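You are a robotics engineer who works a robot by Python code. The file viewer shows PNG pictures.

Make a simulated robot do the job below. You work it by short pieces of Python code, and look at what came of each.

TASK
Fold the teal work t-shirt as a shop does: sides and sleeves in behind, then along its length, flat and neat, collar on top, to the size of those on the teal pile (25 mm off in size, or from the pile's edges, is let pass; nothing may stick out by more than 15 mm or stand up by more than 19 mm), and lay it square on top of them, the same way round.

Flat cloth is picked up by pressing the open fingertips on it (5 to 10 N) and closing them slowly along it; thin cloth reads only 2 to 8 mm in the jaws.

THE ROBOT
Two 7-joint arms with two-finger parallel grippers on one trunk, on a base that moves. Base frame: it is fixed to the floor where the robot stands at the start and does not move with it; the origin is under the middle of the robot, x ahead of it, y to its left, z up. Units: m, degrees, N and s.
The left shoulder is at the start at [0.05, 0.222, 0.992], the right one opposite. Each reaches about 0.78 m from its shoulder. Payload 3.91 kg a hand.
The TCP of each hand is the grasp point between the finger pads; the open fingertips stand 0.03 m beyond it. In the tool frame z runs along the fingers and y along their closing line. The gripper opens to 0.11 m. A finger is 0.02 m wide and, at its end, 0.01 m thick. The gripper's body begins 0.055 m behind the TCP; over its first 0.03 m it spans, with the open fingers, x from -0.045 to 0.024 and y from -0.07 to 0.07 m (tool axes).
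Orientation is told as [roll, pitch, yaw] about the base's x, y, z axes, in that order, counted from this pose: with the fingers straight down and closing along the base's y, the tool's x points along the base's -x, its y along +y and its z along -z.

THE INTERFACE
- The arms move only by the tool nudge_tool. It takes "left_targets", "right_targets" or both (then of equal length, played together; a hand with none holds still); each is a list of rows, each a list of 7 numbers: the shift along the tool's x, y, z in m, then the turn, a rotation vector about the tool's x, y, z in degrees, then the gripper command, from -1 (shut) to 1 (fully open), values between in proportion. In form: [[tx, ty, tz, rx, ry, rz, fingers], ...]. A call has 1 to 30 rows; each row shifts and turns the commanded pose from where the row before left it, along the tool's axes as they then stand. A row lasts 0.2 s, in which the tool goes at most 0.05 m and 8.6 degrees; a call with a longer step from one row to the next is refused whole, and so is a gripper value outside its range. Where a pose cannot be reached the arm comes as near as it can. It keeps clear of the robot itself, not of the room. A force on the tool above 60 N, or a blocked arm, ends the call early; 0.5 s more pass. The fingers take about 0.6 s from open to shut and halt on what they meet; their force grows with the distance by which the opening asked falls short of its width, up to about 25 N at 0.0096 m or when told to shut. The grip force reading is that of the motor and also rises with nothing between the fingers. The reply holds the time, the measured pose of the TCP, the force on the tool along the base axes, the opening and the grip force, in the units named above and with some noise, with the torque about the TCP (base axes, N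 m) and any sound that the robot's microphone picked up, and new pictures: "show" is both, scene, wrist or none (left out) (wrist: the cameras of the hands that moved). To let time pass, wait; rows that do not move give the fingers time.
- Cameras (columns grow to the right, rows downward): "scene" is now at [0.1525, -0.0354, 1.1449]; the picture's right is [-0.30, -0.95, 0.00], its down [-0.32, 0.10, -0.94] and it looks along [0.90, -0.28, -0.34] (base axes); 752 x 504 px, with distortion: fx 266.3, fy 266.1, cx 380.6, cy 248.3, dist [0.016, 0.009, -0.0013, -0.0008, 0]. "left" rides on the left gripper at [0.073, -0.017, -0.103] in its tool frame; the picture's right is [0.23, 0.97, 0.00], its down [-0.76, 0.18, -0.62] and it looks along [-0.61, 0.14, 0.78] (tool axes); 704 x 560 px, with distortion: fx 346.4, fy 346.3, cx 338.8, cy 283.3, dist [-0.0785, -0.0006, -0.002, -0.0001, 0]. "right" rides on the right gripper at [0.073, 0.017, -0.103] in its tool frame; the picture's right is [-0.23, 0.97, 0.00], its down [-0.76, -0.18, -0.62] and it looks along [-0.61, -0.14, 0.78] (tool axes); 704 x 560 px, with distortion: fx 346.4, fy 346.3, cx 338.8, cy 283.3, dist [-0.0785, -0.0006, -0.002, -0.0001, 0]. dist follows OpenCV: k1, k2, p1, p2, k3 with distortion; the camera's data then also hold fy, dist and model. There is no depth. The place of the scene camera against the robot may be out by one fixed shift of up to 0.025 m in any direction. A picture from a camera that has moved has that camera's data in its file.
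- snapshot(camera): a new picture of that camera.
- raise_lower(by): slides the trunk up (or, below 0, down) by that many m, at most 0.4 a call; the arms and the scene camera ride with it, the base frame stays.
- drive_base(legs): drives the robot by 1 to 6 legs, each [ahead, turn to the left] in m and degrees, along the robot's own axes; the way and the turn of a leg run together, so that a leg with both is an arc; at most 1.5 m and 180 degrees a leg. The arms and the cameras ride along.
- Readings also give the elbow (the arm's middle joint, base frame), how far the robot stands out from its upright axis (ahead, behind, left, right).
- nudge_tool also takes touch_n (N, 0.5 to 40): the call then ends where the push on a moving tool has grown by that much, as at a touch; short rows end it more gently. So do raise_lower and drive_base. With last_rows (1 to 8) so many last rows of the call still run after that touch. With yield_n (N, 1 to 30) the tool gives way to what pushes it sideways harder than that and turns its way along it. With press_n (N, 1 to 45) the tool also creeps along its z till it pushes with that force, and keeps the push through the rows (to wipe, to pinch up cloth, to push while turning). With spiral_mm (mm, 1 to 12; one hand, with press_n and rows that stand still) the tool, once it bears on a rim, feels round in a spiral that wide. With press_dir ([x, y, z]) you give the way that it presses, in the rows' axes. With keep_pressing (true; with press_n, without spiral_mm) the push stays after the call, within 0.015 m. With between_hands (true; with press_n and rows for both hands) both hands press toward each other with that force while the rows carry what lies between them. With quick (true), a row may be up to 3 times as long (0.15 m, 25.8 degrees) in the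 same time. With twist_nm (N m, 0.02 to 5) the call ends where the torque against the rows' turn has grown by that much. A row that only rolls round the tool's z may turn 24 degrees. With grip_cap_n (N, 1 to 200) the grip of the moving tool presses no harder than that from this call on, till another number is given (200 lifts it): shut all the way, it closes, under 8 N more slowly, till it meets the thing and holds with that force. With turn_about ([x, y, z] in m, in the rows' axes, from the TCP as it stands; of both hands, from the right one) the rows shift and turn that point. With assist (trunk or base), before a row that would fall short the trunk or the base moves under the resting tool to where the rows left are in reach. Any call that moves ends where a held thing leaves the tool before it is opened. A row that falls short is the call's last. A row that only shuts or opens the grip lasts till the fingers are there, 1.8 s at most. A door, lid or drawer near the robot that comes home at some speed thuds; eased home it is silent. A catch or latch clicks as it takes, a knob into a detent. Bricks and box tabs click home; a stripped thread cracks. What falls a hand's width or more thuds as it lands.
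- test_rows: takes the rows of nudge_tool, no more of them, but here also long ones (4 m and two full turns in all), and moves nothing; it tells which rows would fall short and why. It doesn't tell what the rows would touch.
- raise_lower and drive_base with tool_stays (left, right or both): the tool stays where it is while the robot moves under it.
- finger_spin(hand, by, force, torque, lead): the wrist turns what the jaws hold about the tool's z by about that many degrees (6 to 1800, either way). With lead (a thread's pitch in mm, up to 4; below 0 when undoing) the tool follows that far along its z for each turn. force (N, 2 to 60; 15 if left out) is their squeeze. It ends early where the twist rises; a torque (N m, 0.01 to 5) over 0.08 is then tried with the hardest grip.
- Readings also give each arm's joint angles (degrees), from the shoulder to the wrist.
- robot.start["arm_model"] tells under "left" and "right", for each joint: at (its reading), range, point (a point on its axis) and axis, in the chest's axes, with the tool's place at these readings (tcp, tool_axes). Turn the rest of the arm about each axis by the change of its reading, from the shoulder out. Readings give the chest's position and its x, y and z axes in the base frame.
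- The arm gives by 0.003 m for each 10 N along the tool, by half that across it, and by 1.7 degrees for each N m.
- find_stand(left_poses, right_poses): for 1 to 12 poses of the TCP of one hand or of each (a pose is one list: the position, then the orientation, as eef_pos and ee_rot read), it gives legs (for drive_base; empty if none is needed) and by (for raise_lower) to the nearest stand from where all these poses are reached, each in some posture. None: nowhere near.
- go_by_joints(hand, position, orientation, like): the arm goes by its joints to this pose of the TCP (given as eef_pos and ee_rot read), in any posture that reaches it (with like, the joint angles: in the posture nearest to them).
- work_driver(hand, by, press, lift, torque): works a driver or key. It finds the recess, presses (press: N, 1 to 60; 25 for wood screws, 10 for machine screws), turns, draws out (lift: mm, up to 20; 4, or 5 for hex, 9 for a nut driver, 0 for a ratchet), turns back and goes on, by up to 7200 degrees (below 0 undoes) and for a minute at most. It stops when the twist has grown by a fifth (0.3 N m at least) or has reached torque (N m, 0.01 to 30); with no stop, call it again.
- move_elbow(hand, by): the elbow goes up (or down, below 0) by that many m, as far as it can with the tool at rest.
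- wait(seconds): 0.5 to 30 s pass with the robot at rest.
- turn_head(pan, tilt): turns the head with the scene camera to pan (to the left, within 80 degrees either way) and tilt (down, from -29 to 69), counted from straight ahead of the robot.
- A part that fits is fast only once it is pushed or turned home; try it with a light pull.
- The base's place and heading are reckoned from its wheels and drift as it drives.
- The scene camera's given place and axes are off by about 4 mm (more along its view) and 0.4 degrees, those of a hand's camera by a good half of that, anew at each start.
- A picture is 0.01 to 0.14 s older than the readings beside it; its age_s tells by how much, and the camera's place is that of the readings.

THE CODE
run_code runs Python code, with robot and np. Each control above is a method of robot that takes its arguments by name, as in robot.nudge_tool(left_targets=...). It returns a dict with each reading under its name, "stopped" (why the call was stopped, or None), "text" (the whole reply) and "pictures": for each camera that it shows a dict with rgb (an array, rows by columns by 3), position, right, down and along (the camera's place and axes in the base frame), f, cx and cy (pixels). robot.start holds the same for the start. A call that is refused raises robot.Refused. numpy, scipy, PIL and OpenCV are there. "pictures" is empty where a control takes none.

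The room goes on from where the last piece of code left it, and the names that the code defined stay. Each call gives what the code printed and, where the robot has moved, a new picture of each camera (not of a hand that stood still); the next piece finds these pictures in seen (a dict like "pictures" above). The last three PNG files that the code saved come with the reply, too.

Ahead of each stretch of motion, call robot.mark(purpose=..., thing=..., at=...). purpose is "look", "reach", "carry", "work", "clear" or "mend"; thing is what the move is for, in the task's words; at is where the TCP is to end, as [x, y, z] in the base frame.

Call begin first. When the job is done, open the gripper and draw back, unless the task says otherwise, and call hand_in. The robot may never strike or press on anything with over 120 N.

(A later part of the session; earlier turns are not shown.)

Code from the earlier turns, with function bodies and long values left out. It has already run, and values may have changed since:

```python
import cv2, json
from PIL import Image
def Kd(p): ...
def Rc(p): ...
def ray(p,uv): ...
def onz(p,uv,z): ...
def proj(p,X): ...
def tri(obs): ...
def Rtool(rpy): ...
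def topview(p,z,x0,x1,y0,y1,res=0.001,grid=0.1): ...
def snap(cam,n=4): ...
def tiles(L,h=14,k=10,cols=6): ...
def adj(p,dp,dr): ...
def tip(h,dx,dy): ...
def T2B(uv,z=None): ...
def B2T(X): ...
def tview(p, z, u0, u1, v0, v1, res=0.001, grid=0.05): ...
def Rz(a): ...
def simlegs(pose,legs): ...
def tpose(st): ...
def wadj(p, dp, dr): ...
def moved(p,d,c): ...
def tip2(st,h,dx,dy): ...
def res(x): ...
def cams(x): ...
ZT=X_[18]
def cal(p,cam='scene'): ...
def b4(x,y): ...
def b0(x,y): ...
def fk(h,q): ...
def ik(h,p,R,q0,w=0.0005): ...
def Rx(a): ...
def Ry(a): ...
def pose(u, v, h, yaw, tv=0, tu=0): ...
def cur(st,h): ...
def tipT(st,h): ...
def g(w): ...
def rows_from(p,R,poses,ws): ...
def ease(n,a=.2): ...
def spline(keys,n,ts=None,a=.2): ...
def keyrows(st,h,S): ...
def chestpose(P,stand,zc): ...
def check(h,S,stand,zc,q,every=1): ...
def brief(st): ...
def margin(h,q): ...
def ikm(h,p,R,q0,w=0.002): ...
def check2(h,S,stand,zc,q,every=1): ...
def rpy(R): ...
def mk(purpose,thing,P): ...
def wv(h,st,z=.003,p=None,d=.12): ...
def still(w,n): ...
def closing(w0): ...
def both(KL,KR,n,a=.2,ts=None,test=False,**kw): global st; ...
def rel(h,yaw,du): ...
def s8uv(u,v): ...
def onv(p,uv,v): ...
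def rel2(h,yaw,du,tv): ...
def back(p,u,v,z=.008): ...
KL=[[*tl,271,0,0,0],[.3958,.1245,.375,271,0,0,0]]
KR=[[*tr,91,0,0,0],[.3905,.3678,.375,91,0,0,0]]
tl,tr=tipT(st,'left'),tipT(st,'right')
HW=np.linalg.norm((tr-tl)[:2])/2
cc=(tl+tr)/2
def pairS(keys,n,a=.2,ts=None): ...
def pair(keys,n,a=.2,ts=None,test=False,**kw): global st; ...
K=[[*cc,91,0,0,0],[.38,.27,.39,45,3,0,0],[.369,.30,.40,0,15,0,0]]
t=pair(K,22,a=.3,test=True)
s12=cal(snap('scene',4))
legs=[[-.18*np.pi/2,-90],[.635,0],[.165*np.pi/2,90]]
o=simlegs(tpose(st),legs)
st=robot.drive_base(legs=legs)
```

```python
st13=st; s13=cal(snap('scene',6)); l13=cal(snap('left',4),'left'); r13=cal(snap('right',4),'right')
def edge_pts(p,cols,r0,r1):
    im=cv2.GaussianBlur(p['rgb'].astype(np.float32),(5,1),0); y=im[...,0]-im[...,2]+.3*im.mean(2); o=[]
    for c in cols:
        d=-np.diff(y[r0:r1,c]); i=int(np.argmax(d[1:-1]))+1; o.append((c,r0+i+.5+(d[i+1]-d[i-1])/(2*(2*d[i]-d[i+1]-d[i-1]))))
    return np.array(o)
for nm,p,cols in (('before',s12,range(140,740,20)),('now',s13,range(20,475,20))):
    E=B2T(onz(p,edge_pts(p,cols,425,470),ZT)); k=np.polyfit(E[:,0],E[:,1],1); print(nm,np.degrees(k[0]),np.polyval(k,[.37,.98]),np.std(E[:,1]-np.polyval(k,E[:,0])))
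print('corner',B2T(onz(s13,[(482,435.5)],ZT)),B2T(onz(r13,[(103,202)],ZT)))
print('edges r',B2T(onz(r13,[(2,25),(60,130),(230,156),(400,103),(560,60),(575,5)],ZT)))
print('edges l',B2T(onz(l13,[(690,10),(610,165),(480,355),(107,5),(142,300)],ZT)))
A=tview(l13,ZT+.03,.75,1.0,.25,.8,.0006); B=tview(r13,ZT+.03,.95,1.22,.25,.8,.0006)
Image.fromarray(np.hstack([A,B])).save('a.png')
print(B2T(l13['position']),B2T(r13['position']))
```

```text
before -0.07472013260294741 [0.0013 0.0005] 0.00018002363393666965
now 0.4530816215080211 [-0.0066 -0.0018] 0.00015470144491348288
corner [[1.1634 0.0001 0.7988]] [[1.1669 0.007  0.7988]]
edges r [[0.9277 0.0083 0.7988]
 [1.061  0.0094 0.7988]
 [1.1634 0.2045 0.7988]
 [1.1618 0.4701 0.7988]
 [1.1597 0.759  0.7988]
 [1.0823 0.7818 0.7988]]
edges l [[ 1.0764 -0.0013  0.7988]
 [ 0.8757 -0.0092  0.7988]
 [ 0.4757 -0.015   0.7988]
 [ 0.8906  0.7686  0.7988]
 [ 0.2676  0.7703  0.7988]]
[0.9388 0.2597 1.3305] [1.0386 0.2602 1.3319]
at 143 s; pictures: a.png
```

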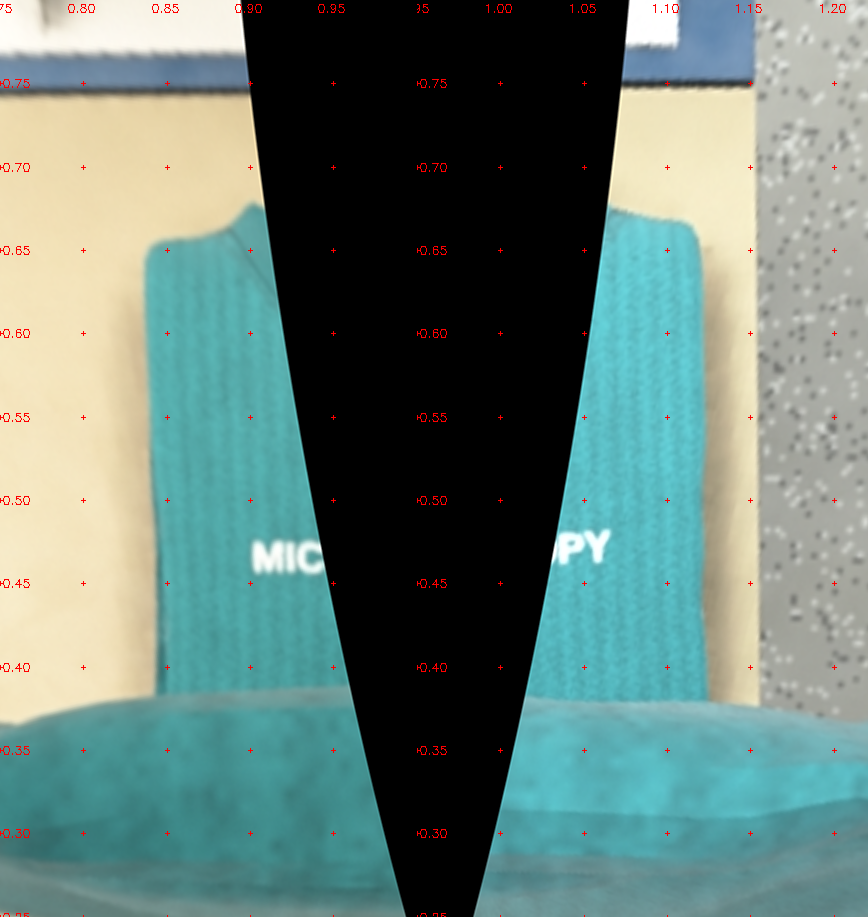

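```python
st=robot.drive_base(legs=[[0.05,0]]); brief(st)
cc=(tipT(st,'left')+tipT(st,'right'))/2
K=[[*cc,0,15,0,0],[.983,.50,.412,.5,42,0,0],[.980,.66,.40,1,68,0,0]]
t=pair(K,24,a=.35,test=True); print(t)
if 'every row' in t: pair(K,24,a=.35)
```

```text
t 144.1 stopped None stand [ 0.9893 -0.1409 89.7803] chest z 1.2315
left tip [0.8664 0.3281 0.3981] F [ 1.5802  0.0537 -2.1   ] w 0.0084 6.2 [110.4, 33.6, -82.3, 97.5, -84.0, 100.2, -25.0]
right tip [1.1089 0.3287 0.3996] F [-0.774  -0.5009 -1.1   ] w 0.0068 21.5 [111.1, 33.3, -83.1, 97.1, -83.4, 99.2, -25.7]
every row is in reach
t 150.0 stopped None stand [ 0.9893 -0.1407 89.7803] chest z 1.2315
left tip [0.8584 0.6575 0.4012] F [-0.2383 -1.3687 -2.7   ] w 0.0084 5.4 [95.7, 13.2, -90.7, 45.9, -135.8, 41.6, -34.4]
right tip [1.1023 0.6615 0.4008] F [ 0.7447 -1.4302  0.9   ] w 0.0066 21.6 [96.1, 9.0, -92.5, 41.3, -134.4, 40.4, -36.2]
["left joints allow a turn about the tool's z of: [150.0, -220.0]", "right joints allow a turn about the tool's z of: [230.0, -150.0]"]
at 150 s; pictures: scene, right, left
```

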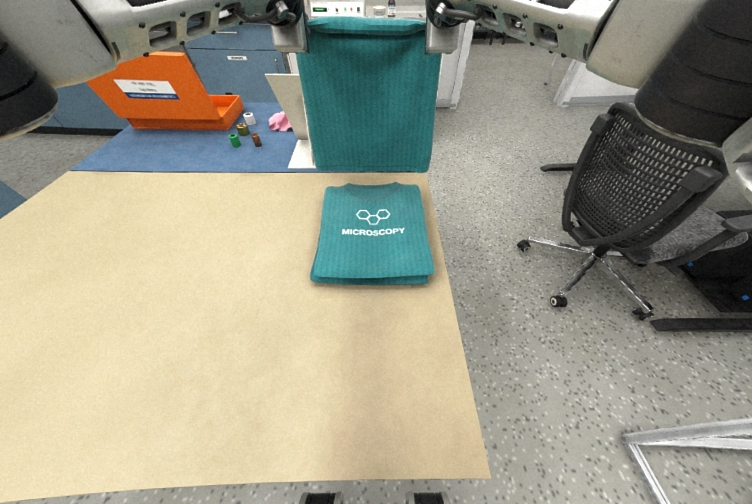

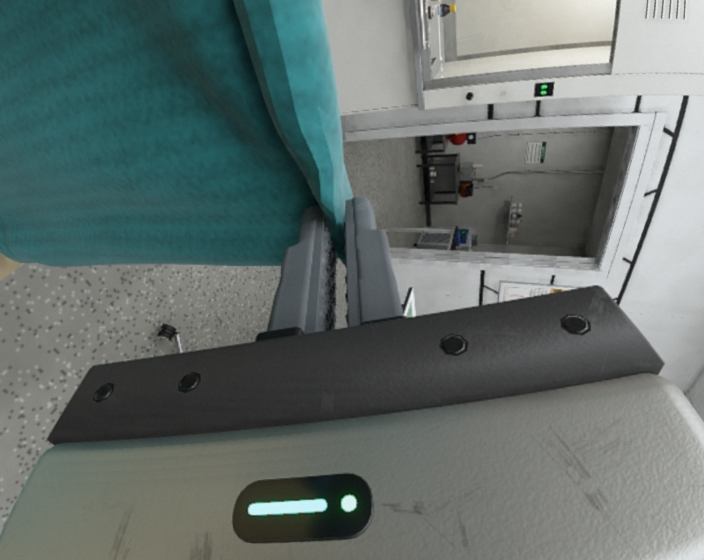

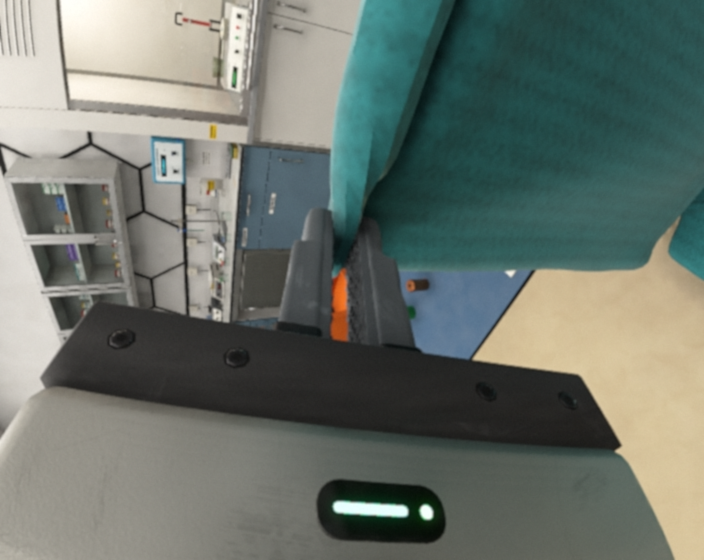

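```python
st14=st; s14=cal(snap('scene',8)); l14=cal(snap('left',3),'left'); r14=cal(snap('right',3),'right')
Image.fromarray(s14['rgb'][0:300,270:480]).resize((840,1200),Image.LANCZOS).save('a.png')
Image.fromarray(tview(s14,ZT+.033,.75,1.22,.25,.8,.0006)).save('b.png')
for n,a,c,b in [('hem L',(316.5,169),l14,(646,267)),('hem R',(428,171),r14,(14,262))]:
    X,e=tri([(s14,a),(c,b)]); print(n,B2T(X)-[0,0,ZT],e)
print(onv(s14,[(314.5,168),(430,170),(372,170)],.66))
print('corner',B2T(onz(s14,[(490,477)],ZT)))
```

```text
hem L [0.8318 0.6395 0.1011] [0.0027, 0.0027]
hem R [1.1315 0.6375 0.0959] [0.0032, 0.0032]
[[0.8185 0.66   0.0912]
 [1.1445 0.66   0.0849]
 [0.9799 0.66   0.0851]]
corner [[1.1624 0.0012 0.7988]]
at 151 s; pictures: a.png, b.png
```

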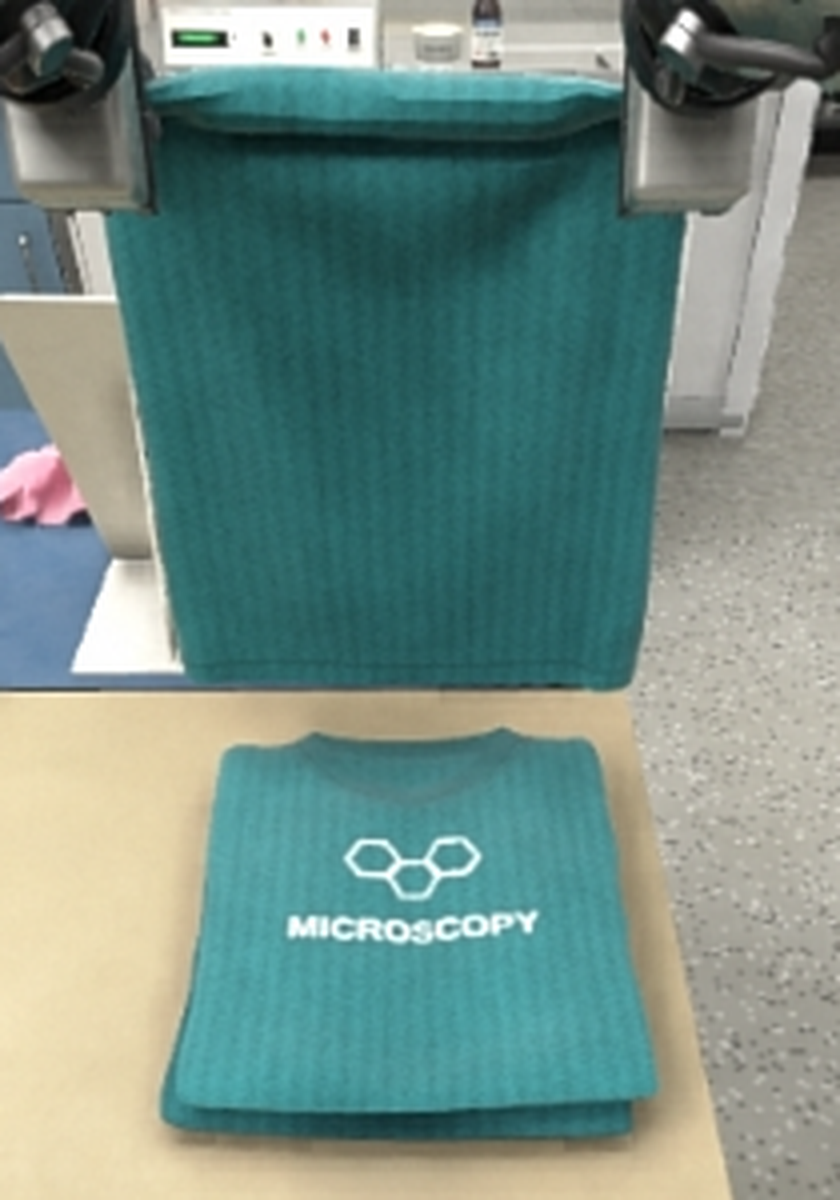

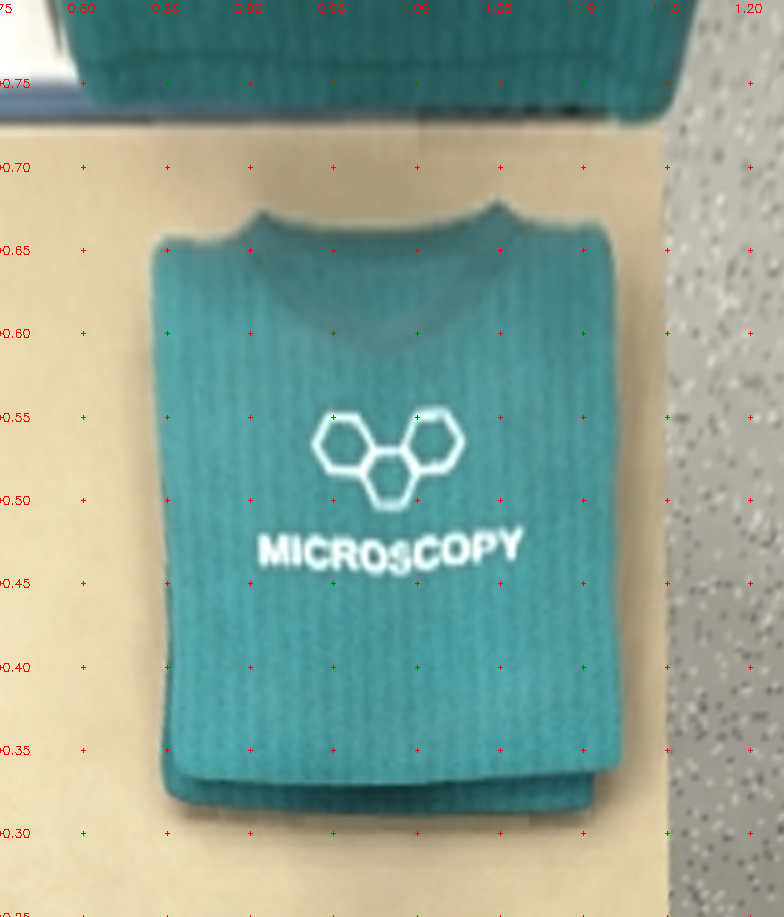

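```python
def teal(p):
    a=p['rgb'].astype(float); return (np.minimum(a[...,1],a[...,2])-a[...,0])/(a.sum(2)/3+10)
Ts=teal(s14)
def sub(prof,i0,thr):
    i=np.argmax(prof>thr); return i0+i-(prof[i]-thr)/(prof[i]-prof[i-1])
SLp=[];SRp=[]
for r in range(60,168,12):
    SLp.append((sub(Ts[r,290:340],290,.25),r)); SRp.append((-sub(Ts[r,455:400:-1],-455,.25),r))
def wrist_edge(p,cols):
    T=teal(p); return [(c,-sub(T[285:230:-1,c],-285,.25)) for c in cols]
for nm,S_,wp,cols in (('L',SLp,l14,range(430,640,20)),('R',SRp,r14,range(25,270,20))):
    E=np.array(wrist_edge(wp,cols)); 
    for uv in S_:
        ds=np.linspace(.5,1.0,501); X=s14['position']+ds[:,None]*ray(s14,[uv])[0]; w=proj(wp,X)
        e=np.abs(w[:,1]-np.interp(w[:,0],E[:,0],E[:,1])); i=e.argmin(); print(nm,np.round(uv,1),B2T(X[i])-[0,0,ZT],np.round(w[i]))
Image.fromarray(np.hstack([l14['rgb'][0:330,330:704],r14['rgb'][0:330,0:374]])).resize((1496,660),Image.LANCZOS).save('a.png')
print(B2T(onz(s12,[(292,270),(454,275)],ZT+.095)))
```

```text
L [296.9  60. ] [0.8324 0.6553 0.3454] [421. 270.]
L [298.9  72. ] [0.8316 0.6545 0.3246] [449. 271.]
L [301.3  84. ] [0.8318 0.6531 0.3028] [478. 270.]
L [303.5  96. ] [0.8308 0.6542 0.2787] [502. 269.]
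L [305.9 108. ] [0.8305 0.6542 0.2533] [527. 267.]
L [308. 120.] [0.829  0.6562 0.2251] [548. 266.]
L [309.6 132. ] [0.8265 0.6583 0.1948] [567. 265.]
L [311.6 144. ] [0.8258 0.6553 0.1648] [589. 267.]
L [313.7 156. ] [0.8248 0.6548 0.1312] [609. 266.]
R [439.7  60. ] [1.1256 0.6548 0.3464] [249. 265.]
R [438.4  72. ] [1.1266 0.655  0.3253] [220. 264.]
R [437.1  84. ] [1.1274 0.6543 0.3032] [191. 263.]
R [435.4  96. ] [1.1273 0.6526 0.2799] [163. 263.]
R [434.7 108. ] [1.1301 0.654  0.2539] [140. 263.]
R [433.3 120. ] [1.1307 0.6515 0.2278] [114. 263.]
R [432.5 132. ] [1.1329 0.6509 0.1989] [ 93. 264.]
R [431.4 144. ] [1.1346 0.6487 0.1687] [ 71. 265.]
R [429.7 156. ] [1.1346 0.6466 0.1363] [ 49. 264.]
[[0.2118 0.2785 0.8938]
 [0.5256 0.265  0.8938]]
at 151 s; pictures: a.png
```

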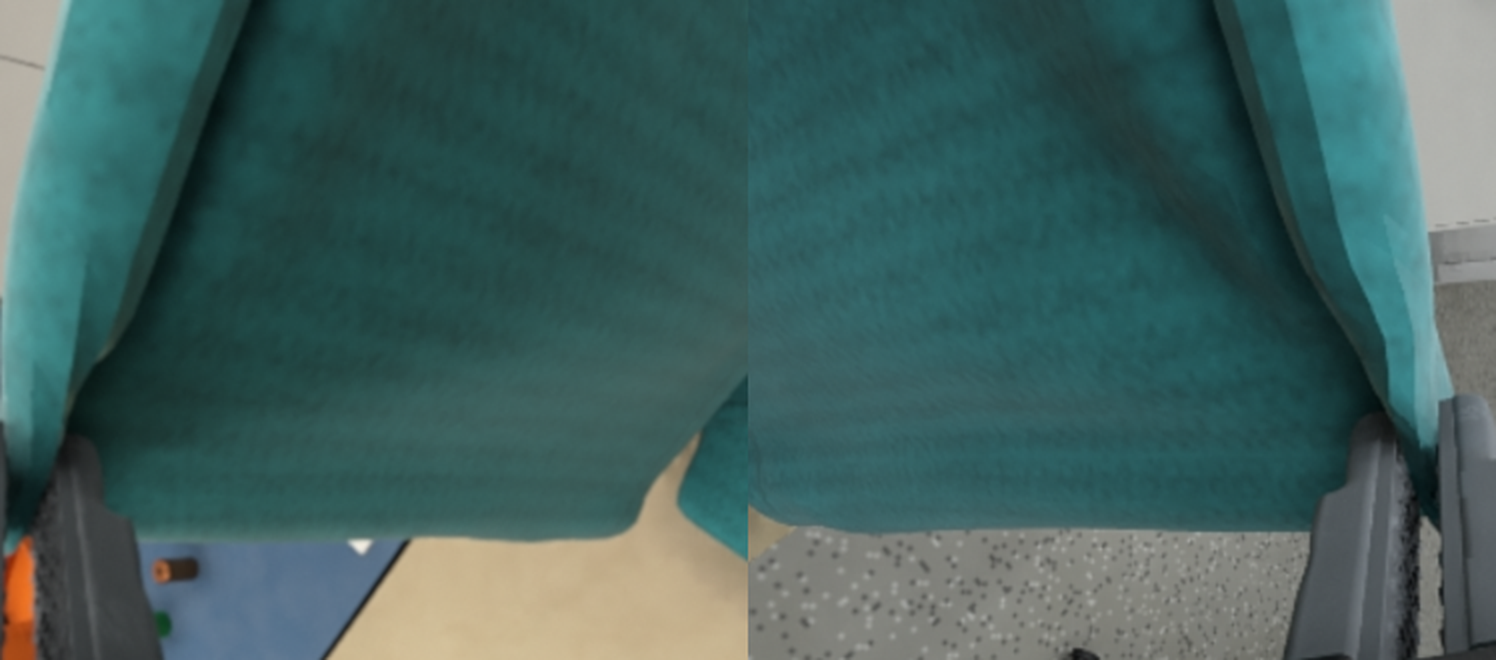

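```python
def hang_width():
    p=cal(snap('scene',6)); T=teal(p)
    for r in (60,90,120,145,160):
        a=onv(p,[(sub(T[r,290:340],290,.25),r),(-sub(T[r,455:400:-1],-455,.25),r)],.653); print(r,np.round(a[:,0],4),round(a[1,0]-a[0,0],4),round(a[0,2],3))
    return p
hang_width()
def pairS(keys,n,a=.2,ts=None):
    S=spline(keys,n,ts,a); L=S.copy(); R=S.copy()
    d=np.c_[np.cos(np.radians(S[:,3])),np.sin(np.radians(S[:,3]))]*(HW-.02*np.sin(np.radians(S[:,5])))[:,None]
    L[:,:2]-=d; R[:,:2]+=d; L[:,3]+=180; R[:,5]*=-1
    return L,R
mk("work","side folds of the teal work t-shirt",pose(1.098,.667,.395,1,68,-15))
cc=(tipT(st,'left')+tipT(st,'right'))/2
K=[[*cc,1,68,0,0],[.981,.668,.395,1,68,15,0]]
t=pair(K,8,test=True); print(t)
if 'every row' in t:
    pair(K,8); p=hang_width()
```

```text
60 [0.8329 1.1252] 0.2923 0.346
90 [0.8315 1.1272] 0.2957 0.291
120 [0.8299 1.1312] 0.3013 0.227
145 [0.8261 1.1356] 0.3094 0.163
160 [0.8252 1.1353] 0.3101 0.12
every row is in reach
t 152.7 stopped None stand [ 0.9893 -0.1407 89.7803] chest z 1.2315
left tip [0.8645 0.6658 0.3955] F [-0.0964 -0.8892 -1.6   ] w 0.0084 5.6 [92.4, 16.0, -84.8, 41.1, -111.3, 28.0, -63.5]
right tip [1.0968 0.6702 0.3953] F [-0.0241 -0.2223  0.2   ] w 0.0066 21.4 [92.7, 11.7, -84.7, 36.1, -110.2, 27.9, -66.7]
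["left joints allow a turn about the tool's z of: [110.0, -270.0]", "right joints allow a turn about the tool's z of: [270.0, -100.0]"]
60 [0.8457 1.1147] 0.269 0.346
90 [0.8432 1.1172] 0.2739 0.291
120 [0.8408 1.1213] 0.2805 0.227
145 [0.8364 1.1275] 0.2911 0.163
160 [0.8357 1.128 ] 0.2923 0.121
at 153 s; pictures: scene, right, left
```

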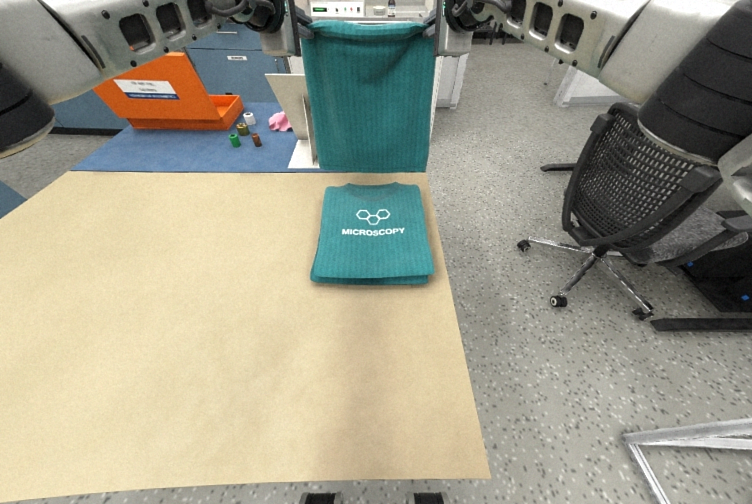

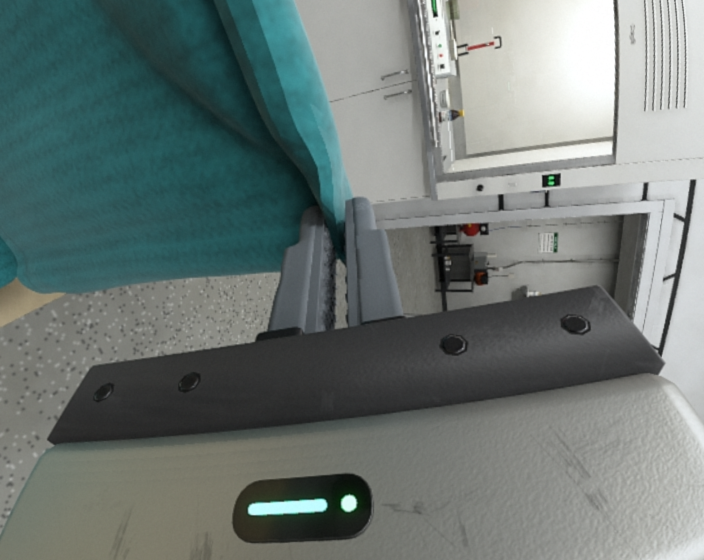

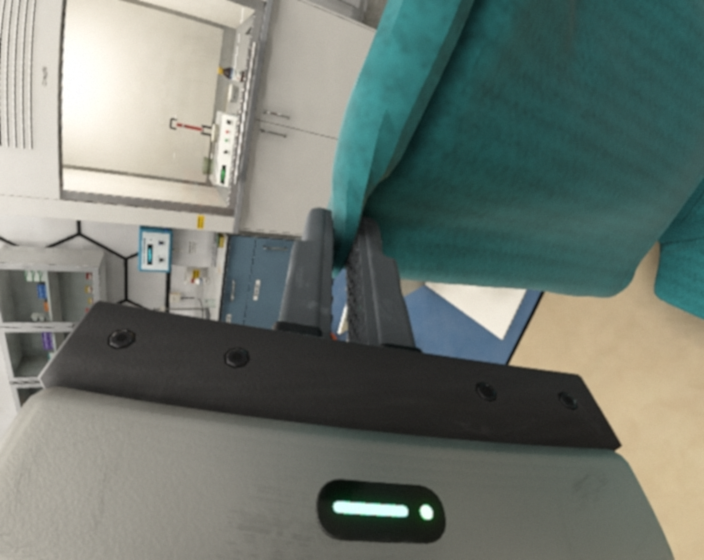

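```python
s15=p; l15=cal(snap('left',3),'left'); r15=cal(snap('right',3),'right')
def gam(a): return (255*(a/255.)**.6).astype(np.uint8)
Image.fromarray(np.hstack([gam(s14['rgb'][0:200,280:460]),gam(s15['rgb'][0:200,280:460])])).resize((1620,900),Image.LANCZOS).save('a.png')
Image.fromarray(np.vstack([np.hstack([gam(l14['rgb'][0:330,330:704]),gam(r14['rgb'][0:330,0:374])]),np.hstack([gam(l15['rgb'][0:330,330:704]),gam(r15['rgb'][0:330,0:374])])])).resize((1346,1188),Image.LANCZOS).save('b.png')
for nm,sp,wp in (('before',s14,l14),('now',s15,l15)):
    T=teal(sp); Tw=teal(wp)
    print(nm,[round(float(sub(-T[160:180,c],160,-.25)),1) for c in range(322,428,10)])
```

```text
before [170.8, 170.7, 170.8, 171.0, 171.1, 170.8, 171.1, 171.0, 170.9, 171.0, 171.5]
now [169.2, 170.2, 171.0, 171.2, 171.7, 171.7, 171.9, 171.6, 171.2, 171.0, 170.9]
at 154 s; pictures: a.png, b.png
```

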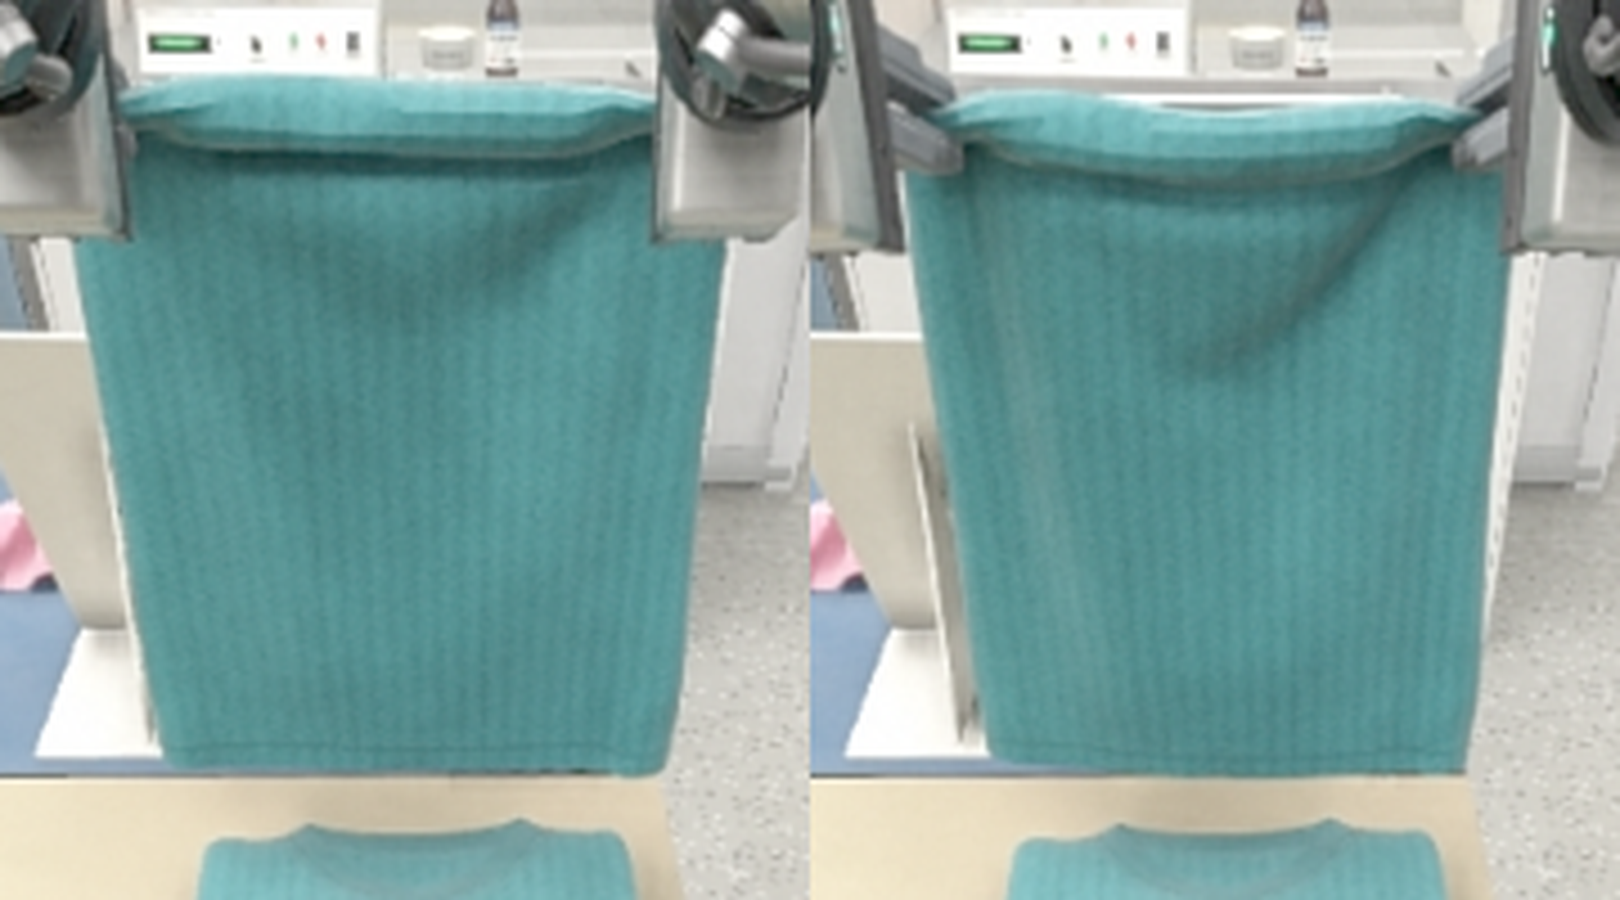

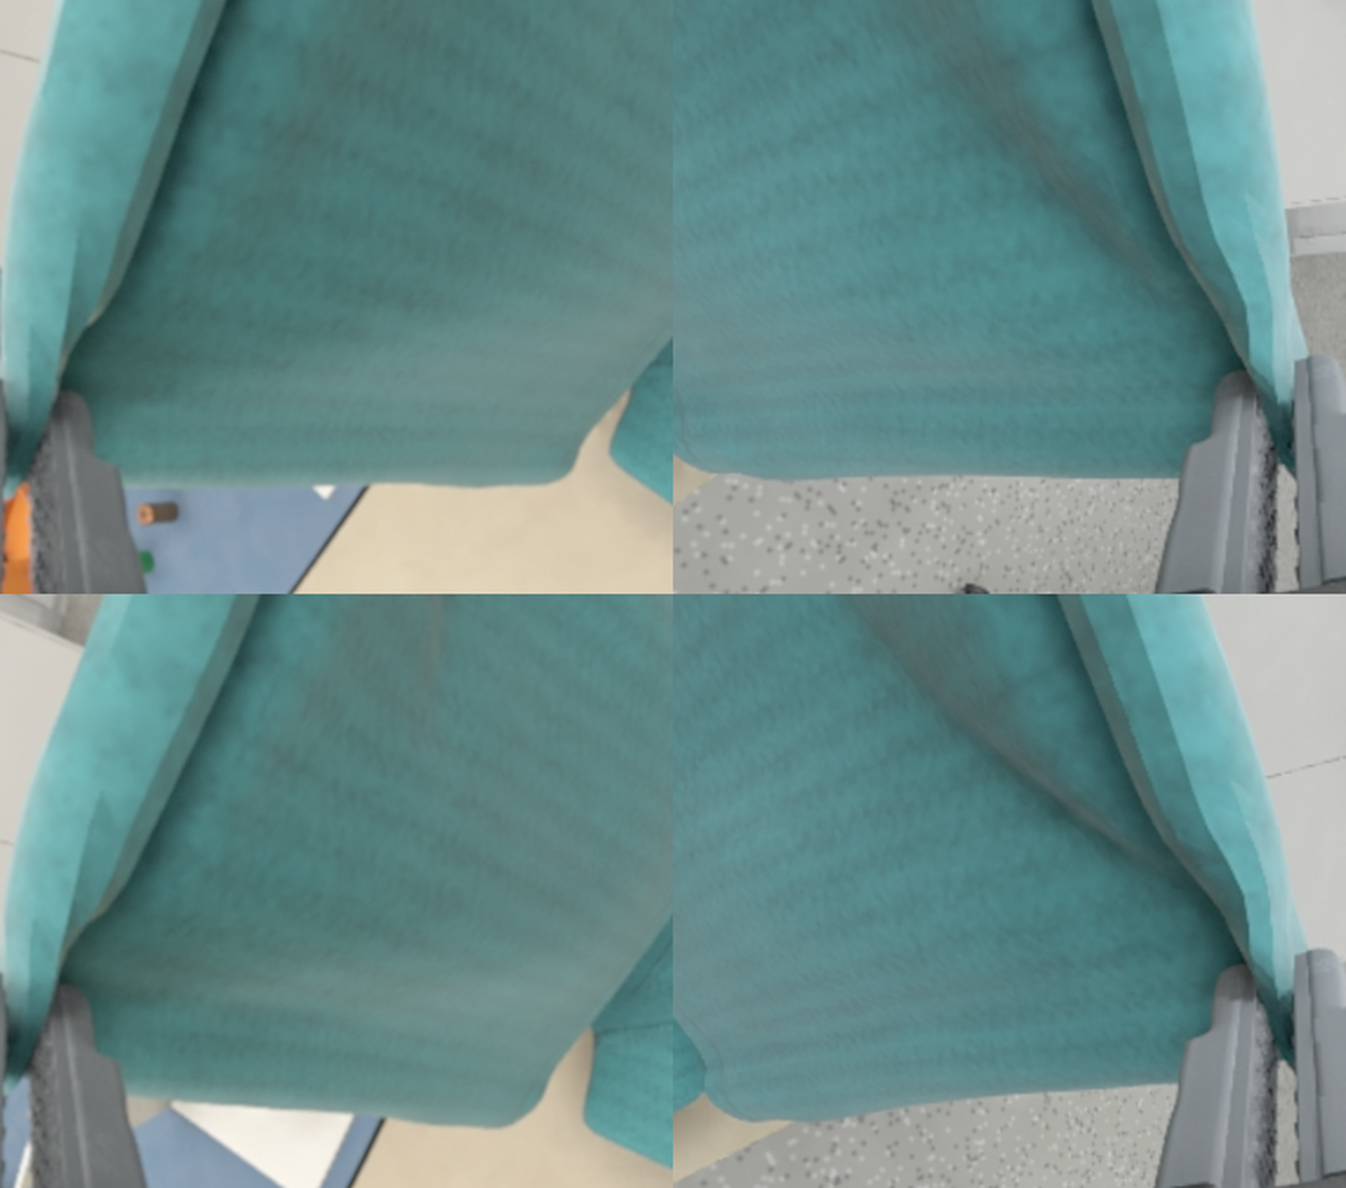

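```python
mk("carry","folded teal work t-shirt, onto the teal pile",pose(1.108,.36,.055,1.5,45))
HW0=HW
def pairS(keys,n,a=.2,ts=None):
    # keys: u,v,h,yaw,tilt,lean,opening,half spacing of the tips
    S=spline(keys,n,ts,a); L=S[:,:7].copy(); R=S[:,:7].copy()
    d=np.c_[np.cos(np.radians(S[:,3])),np.sin(np.radians(S[:,3]))]*S[:,7:8]
    L[:,:2]-=d; R[:,:2]+=d; L[:,3]+=180; R[:,5]*=-1
    return L,R
def mid():
    a,b=tipT(st,'left'),tipT(st,'right'); return (a+b)/2,np.linalg.norm((b-a)[:2])/2
cc,hw=mid()
K=[[*cc,1,68,15,0,hw],[.9805,.688,.375,1.2,73,15,0,.1205],[.980,.690,.348,1.5,73,15,0,.1205]]
t=pair(K,9,test=True); print(t)
if 'every row' in t:
    pair(K,9); s16=cal(snap('scene',6)); T=teal(s16)
    for r in (75,100,130,155,172):
        a=onv(s16,[(sub(T[r,290:340],290,.25),r),(-sub(T[r,455:400:-1],-455,.25),r)],.682); print(r,np.round(a[:,0],4),round(a[1,0]-a[0,0],4),round(a[0,2],3))
    Image.fromarray(gam(s16['rgb'][0:300,270:480])).resize((840,1200),Image.LANCZOS).save('a.png')
```

```text
every row is in reach
t 155.8 stopped None stand [ 0.9893 -0.1407 89.7803] chest z 1.2315
left tip [0.8595 0.6865 0.3471] F [-0.4017 -1.216  -2.1   ] w 0.0084 6.1 [86.0, 11.1, -83.2, 29.9, -106.9, 16.4, -73.9]
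right tip [1.1006 0.6932 0.3476] F [ 0.2972  1.4972 -1.    ] w 0.0066 21.5 [85.9, 3.3, -78.1, 18.0, -97.7, 16.0, -91.9]
["left joints allow a turn about the tool's z of: [100.0, -280.0]", "right joints allow a turn about the tool's z of: [270.0, -80.0]"]
75 [0.8393 1.1143] 0.2751 0.311
100 [0.8378 1.1205] 0.2827 0.26
130 [0.8369 1.1238] 0.2869 0.188
155 [0.8331 1.1291] 0.296 0.118
172 [0.833  1.1283] 0.2953 0.064
at 156 s; pictures: scene, right, left, a.png
```

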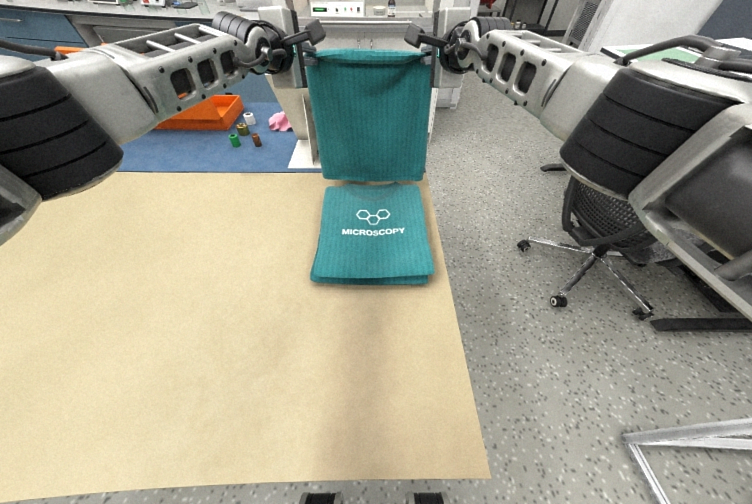

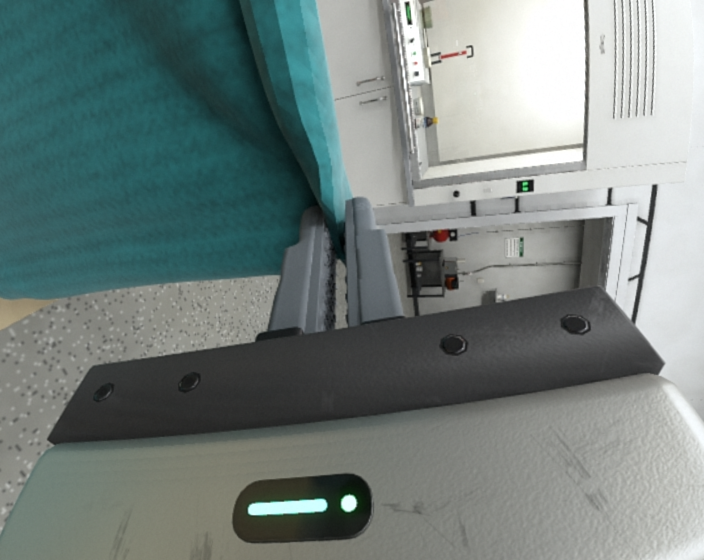

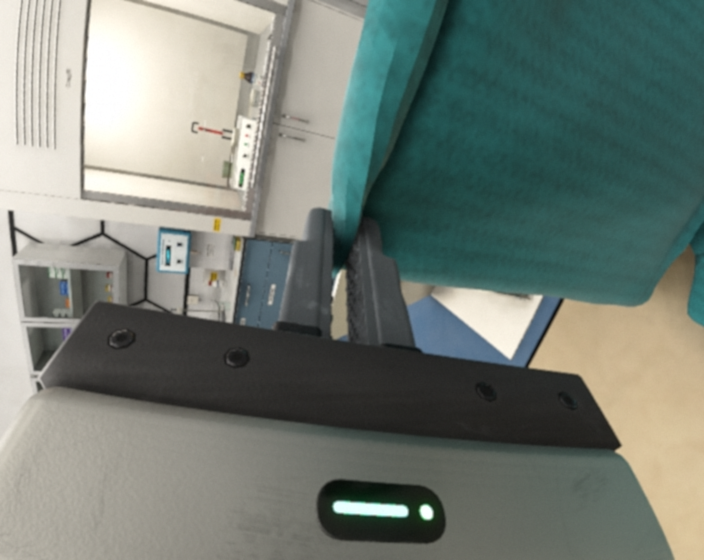

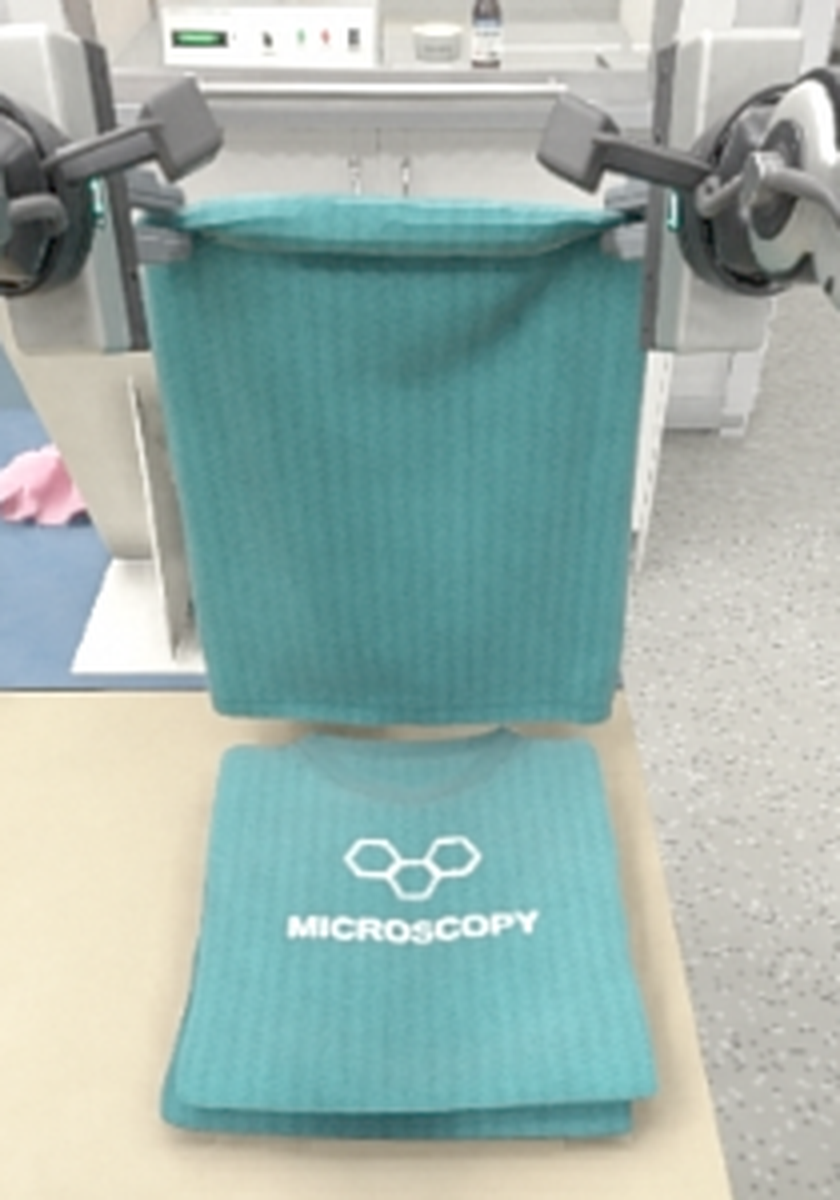

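```python
cc,hw=mid()
K=[[*cc,1.5,73,15,0,hw],[.980,.683,.331,1.5,73,15,0,.1205],[.981,.635,.297,1.5,69,15,0,.1205],[.983,.55,.215,1.5,61,15,0,.1205],[.985,.46,.132,1.5,53,12,0,.121],[.9865,.395,.078,1.5,47,7,0,.1215],[.987,.368,.060,1.5,45,5,0,.1217]]
t=pair(K,30,a=.15,test=True); print(t)
if 'every row' in t:
    pair(K,30,a=.15); s17=cal(snap('scene',6))
    Image.fromarray(np.hstack([tview(s17,ZT+.05,.75,1.22,.22,.8,.0006),tview(s14,ZT+.033,.75,1.22,.22,.8,.0006)])).save('a.png')
```

```text
every row is in reach
t 167.0 stopped None stand [ 0.9893 -0.1407 89.7803] chest z 1.2316
left tip [0.8675 0.3655 0.0606] F [ 1.3794 -0.5543 -0.4   ] w 0.0081 5.4 [88.3, 28.2, -134.0, 107.0, 13.8, -55.5, -146.0]
right tip [1.1101 0.3705 0.0616] F [-0.6669  0.0723  0.7   ] w 0.0064 20.9 [89.4, 27.4, -134.6, 105.9, 15.4, -53.9, -149.4]
["left joints allow a turn about the tool's z of: [40.0, -360.0]", "right joints allow a turn about the tool's z of: [360.0, -30.0]"]
at 168 s; pictures: scene, right, left, a.png
```

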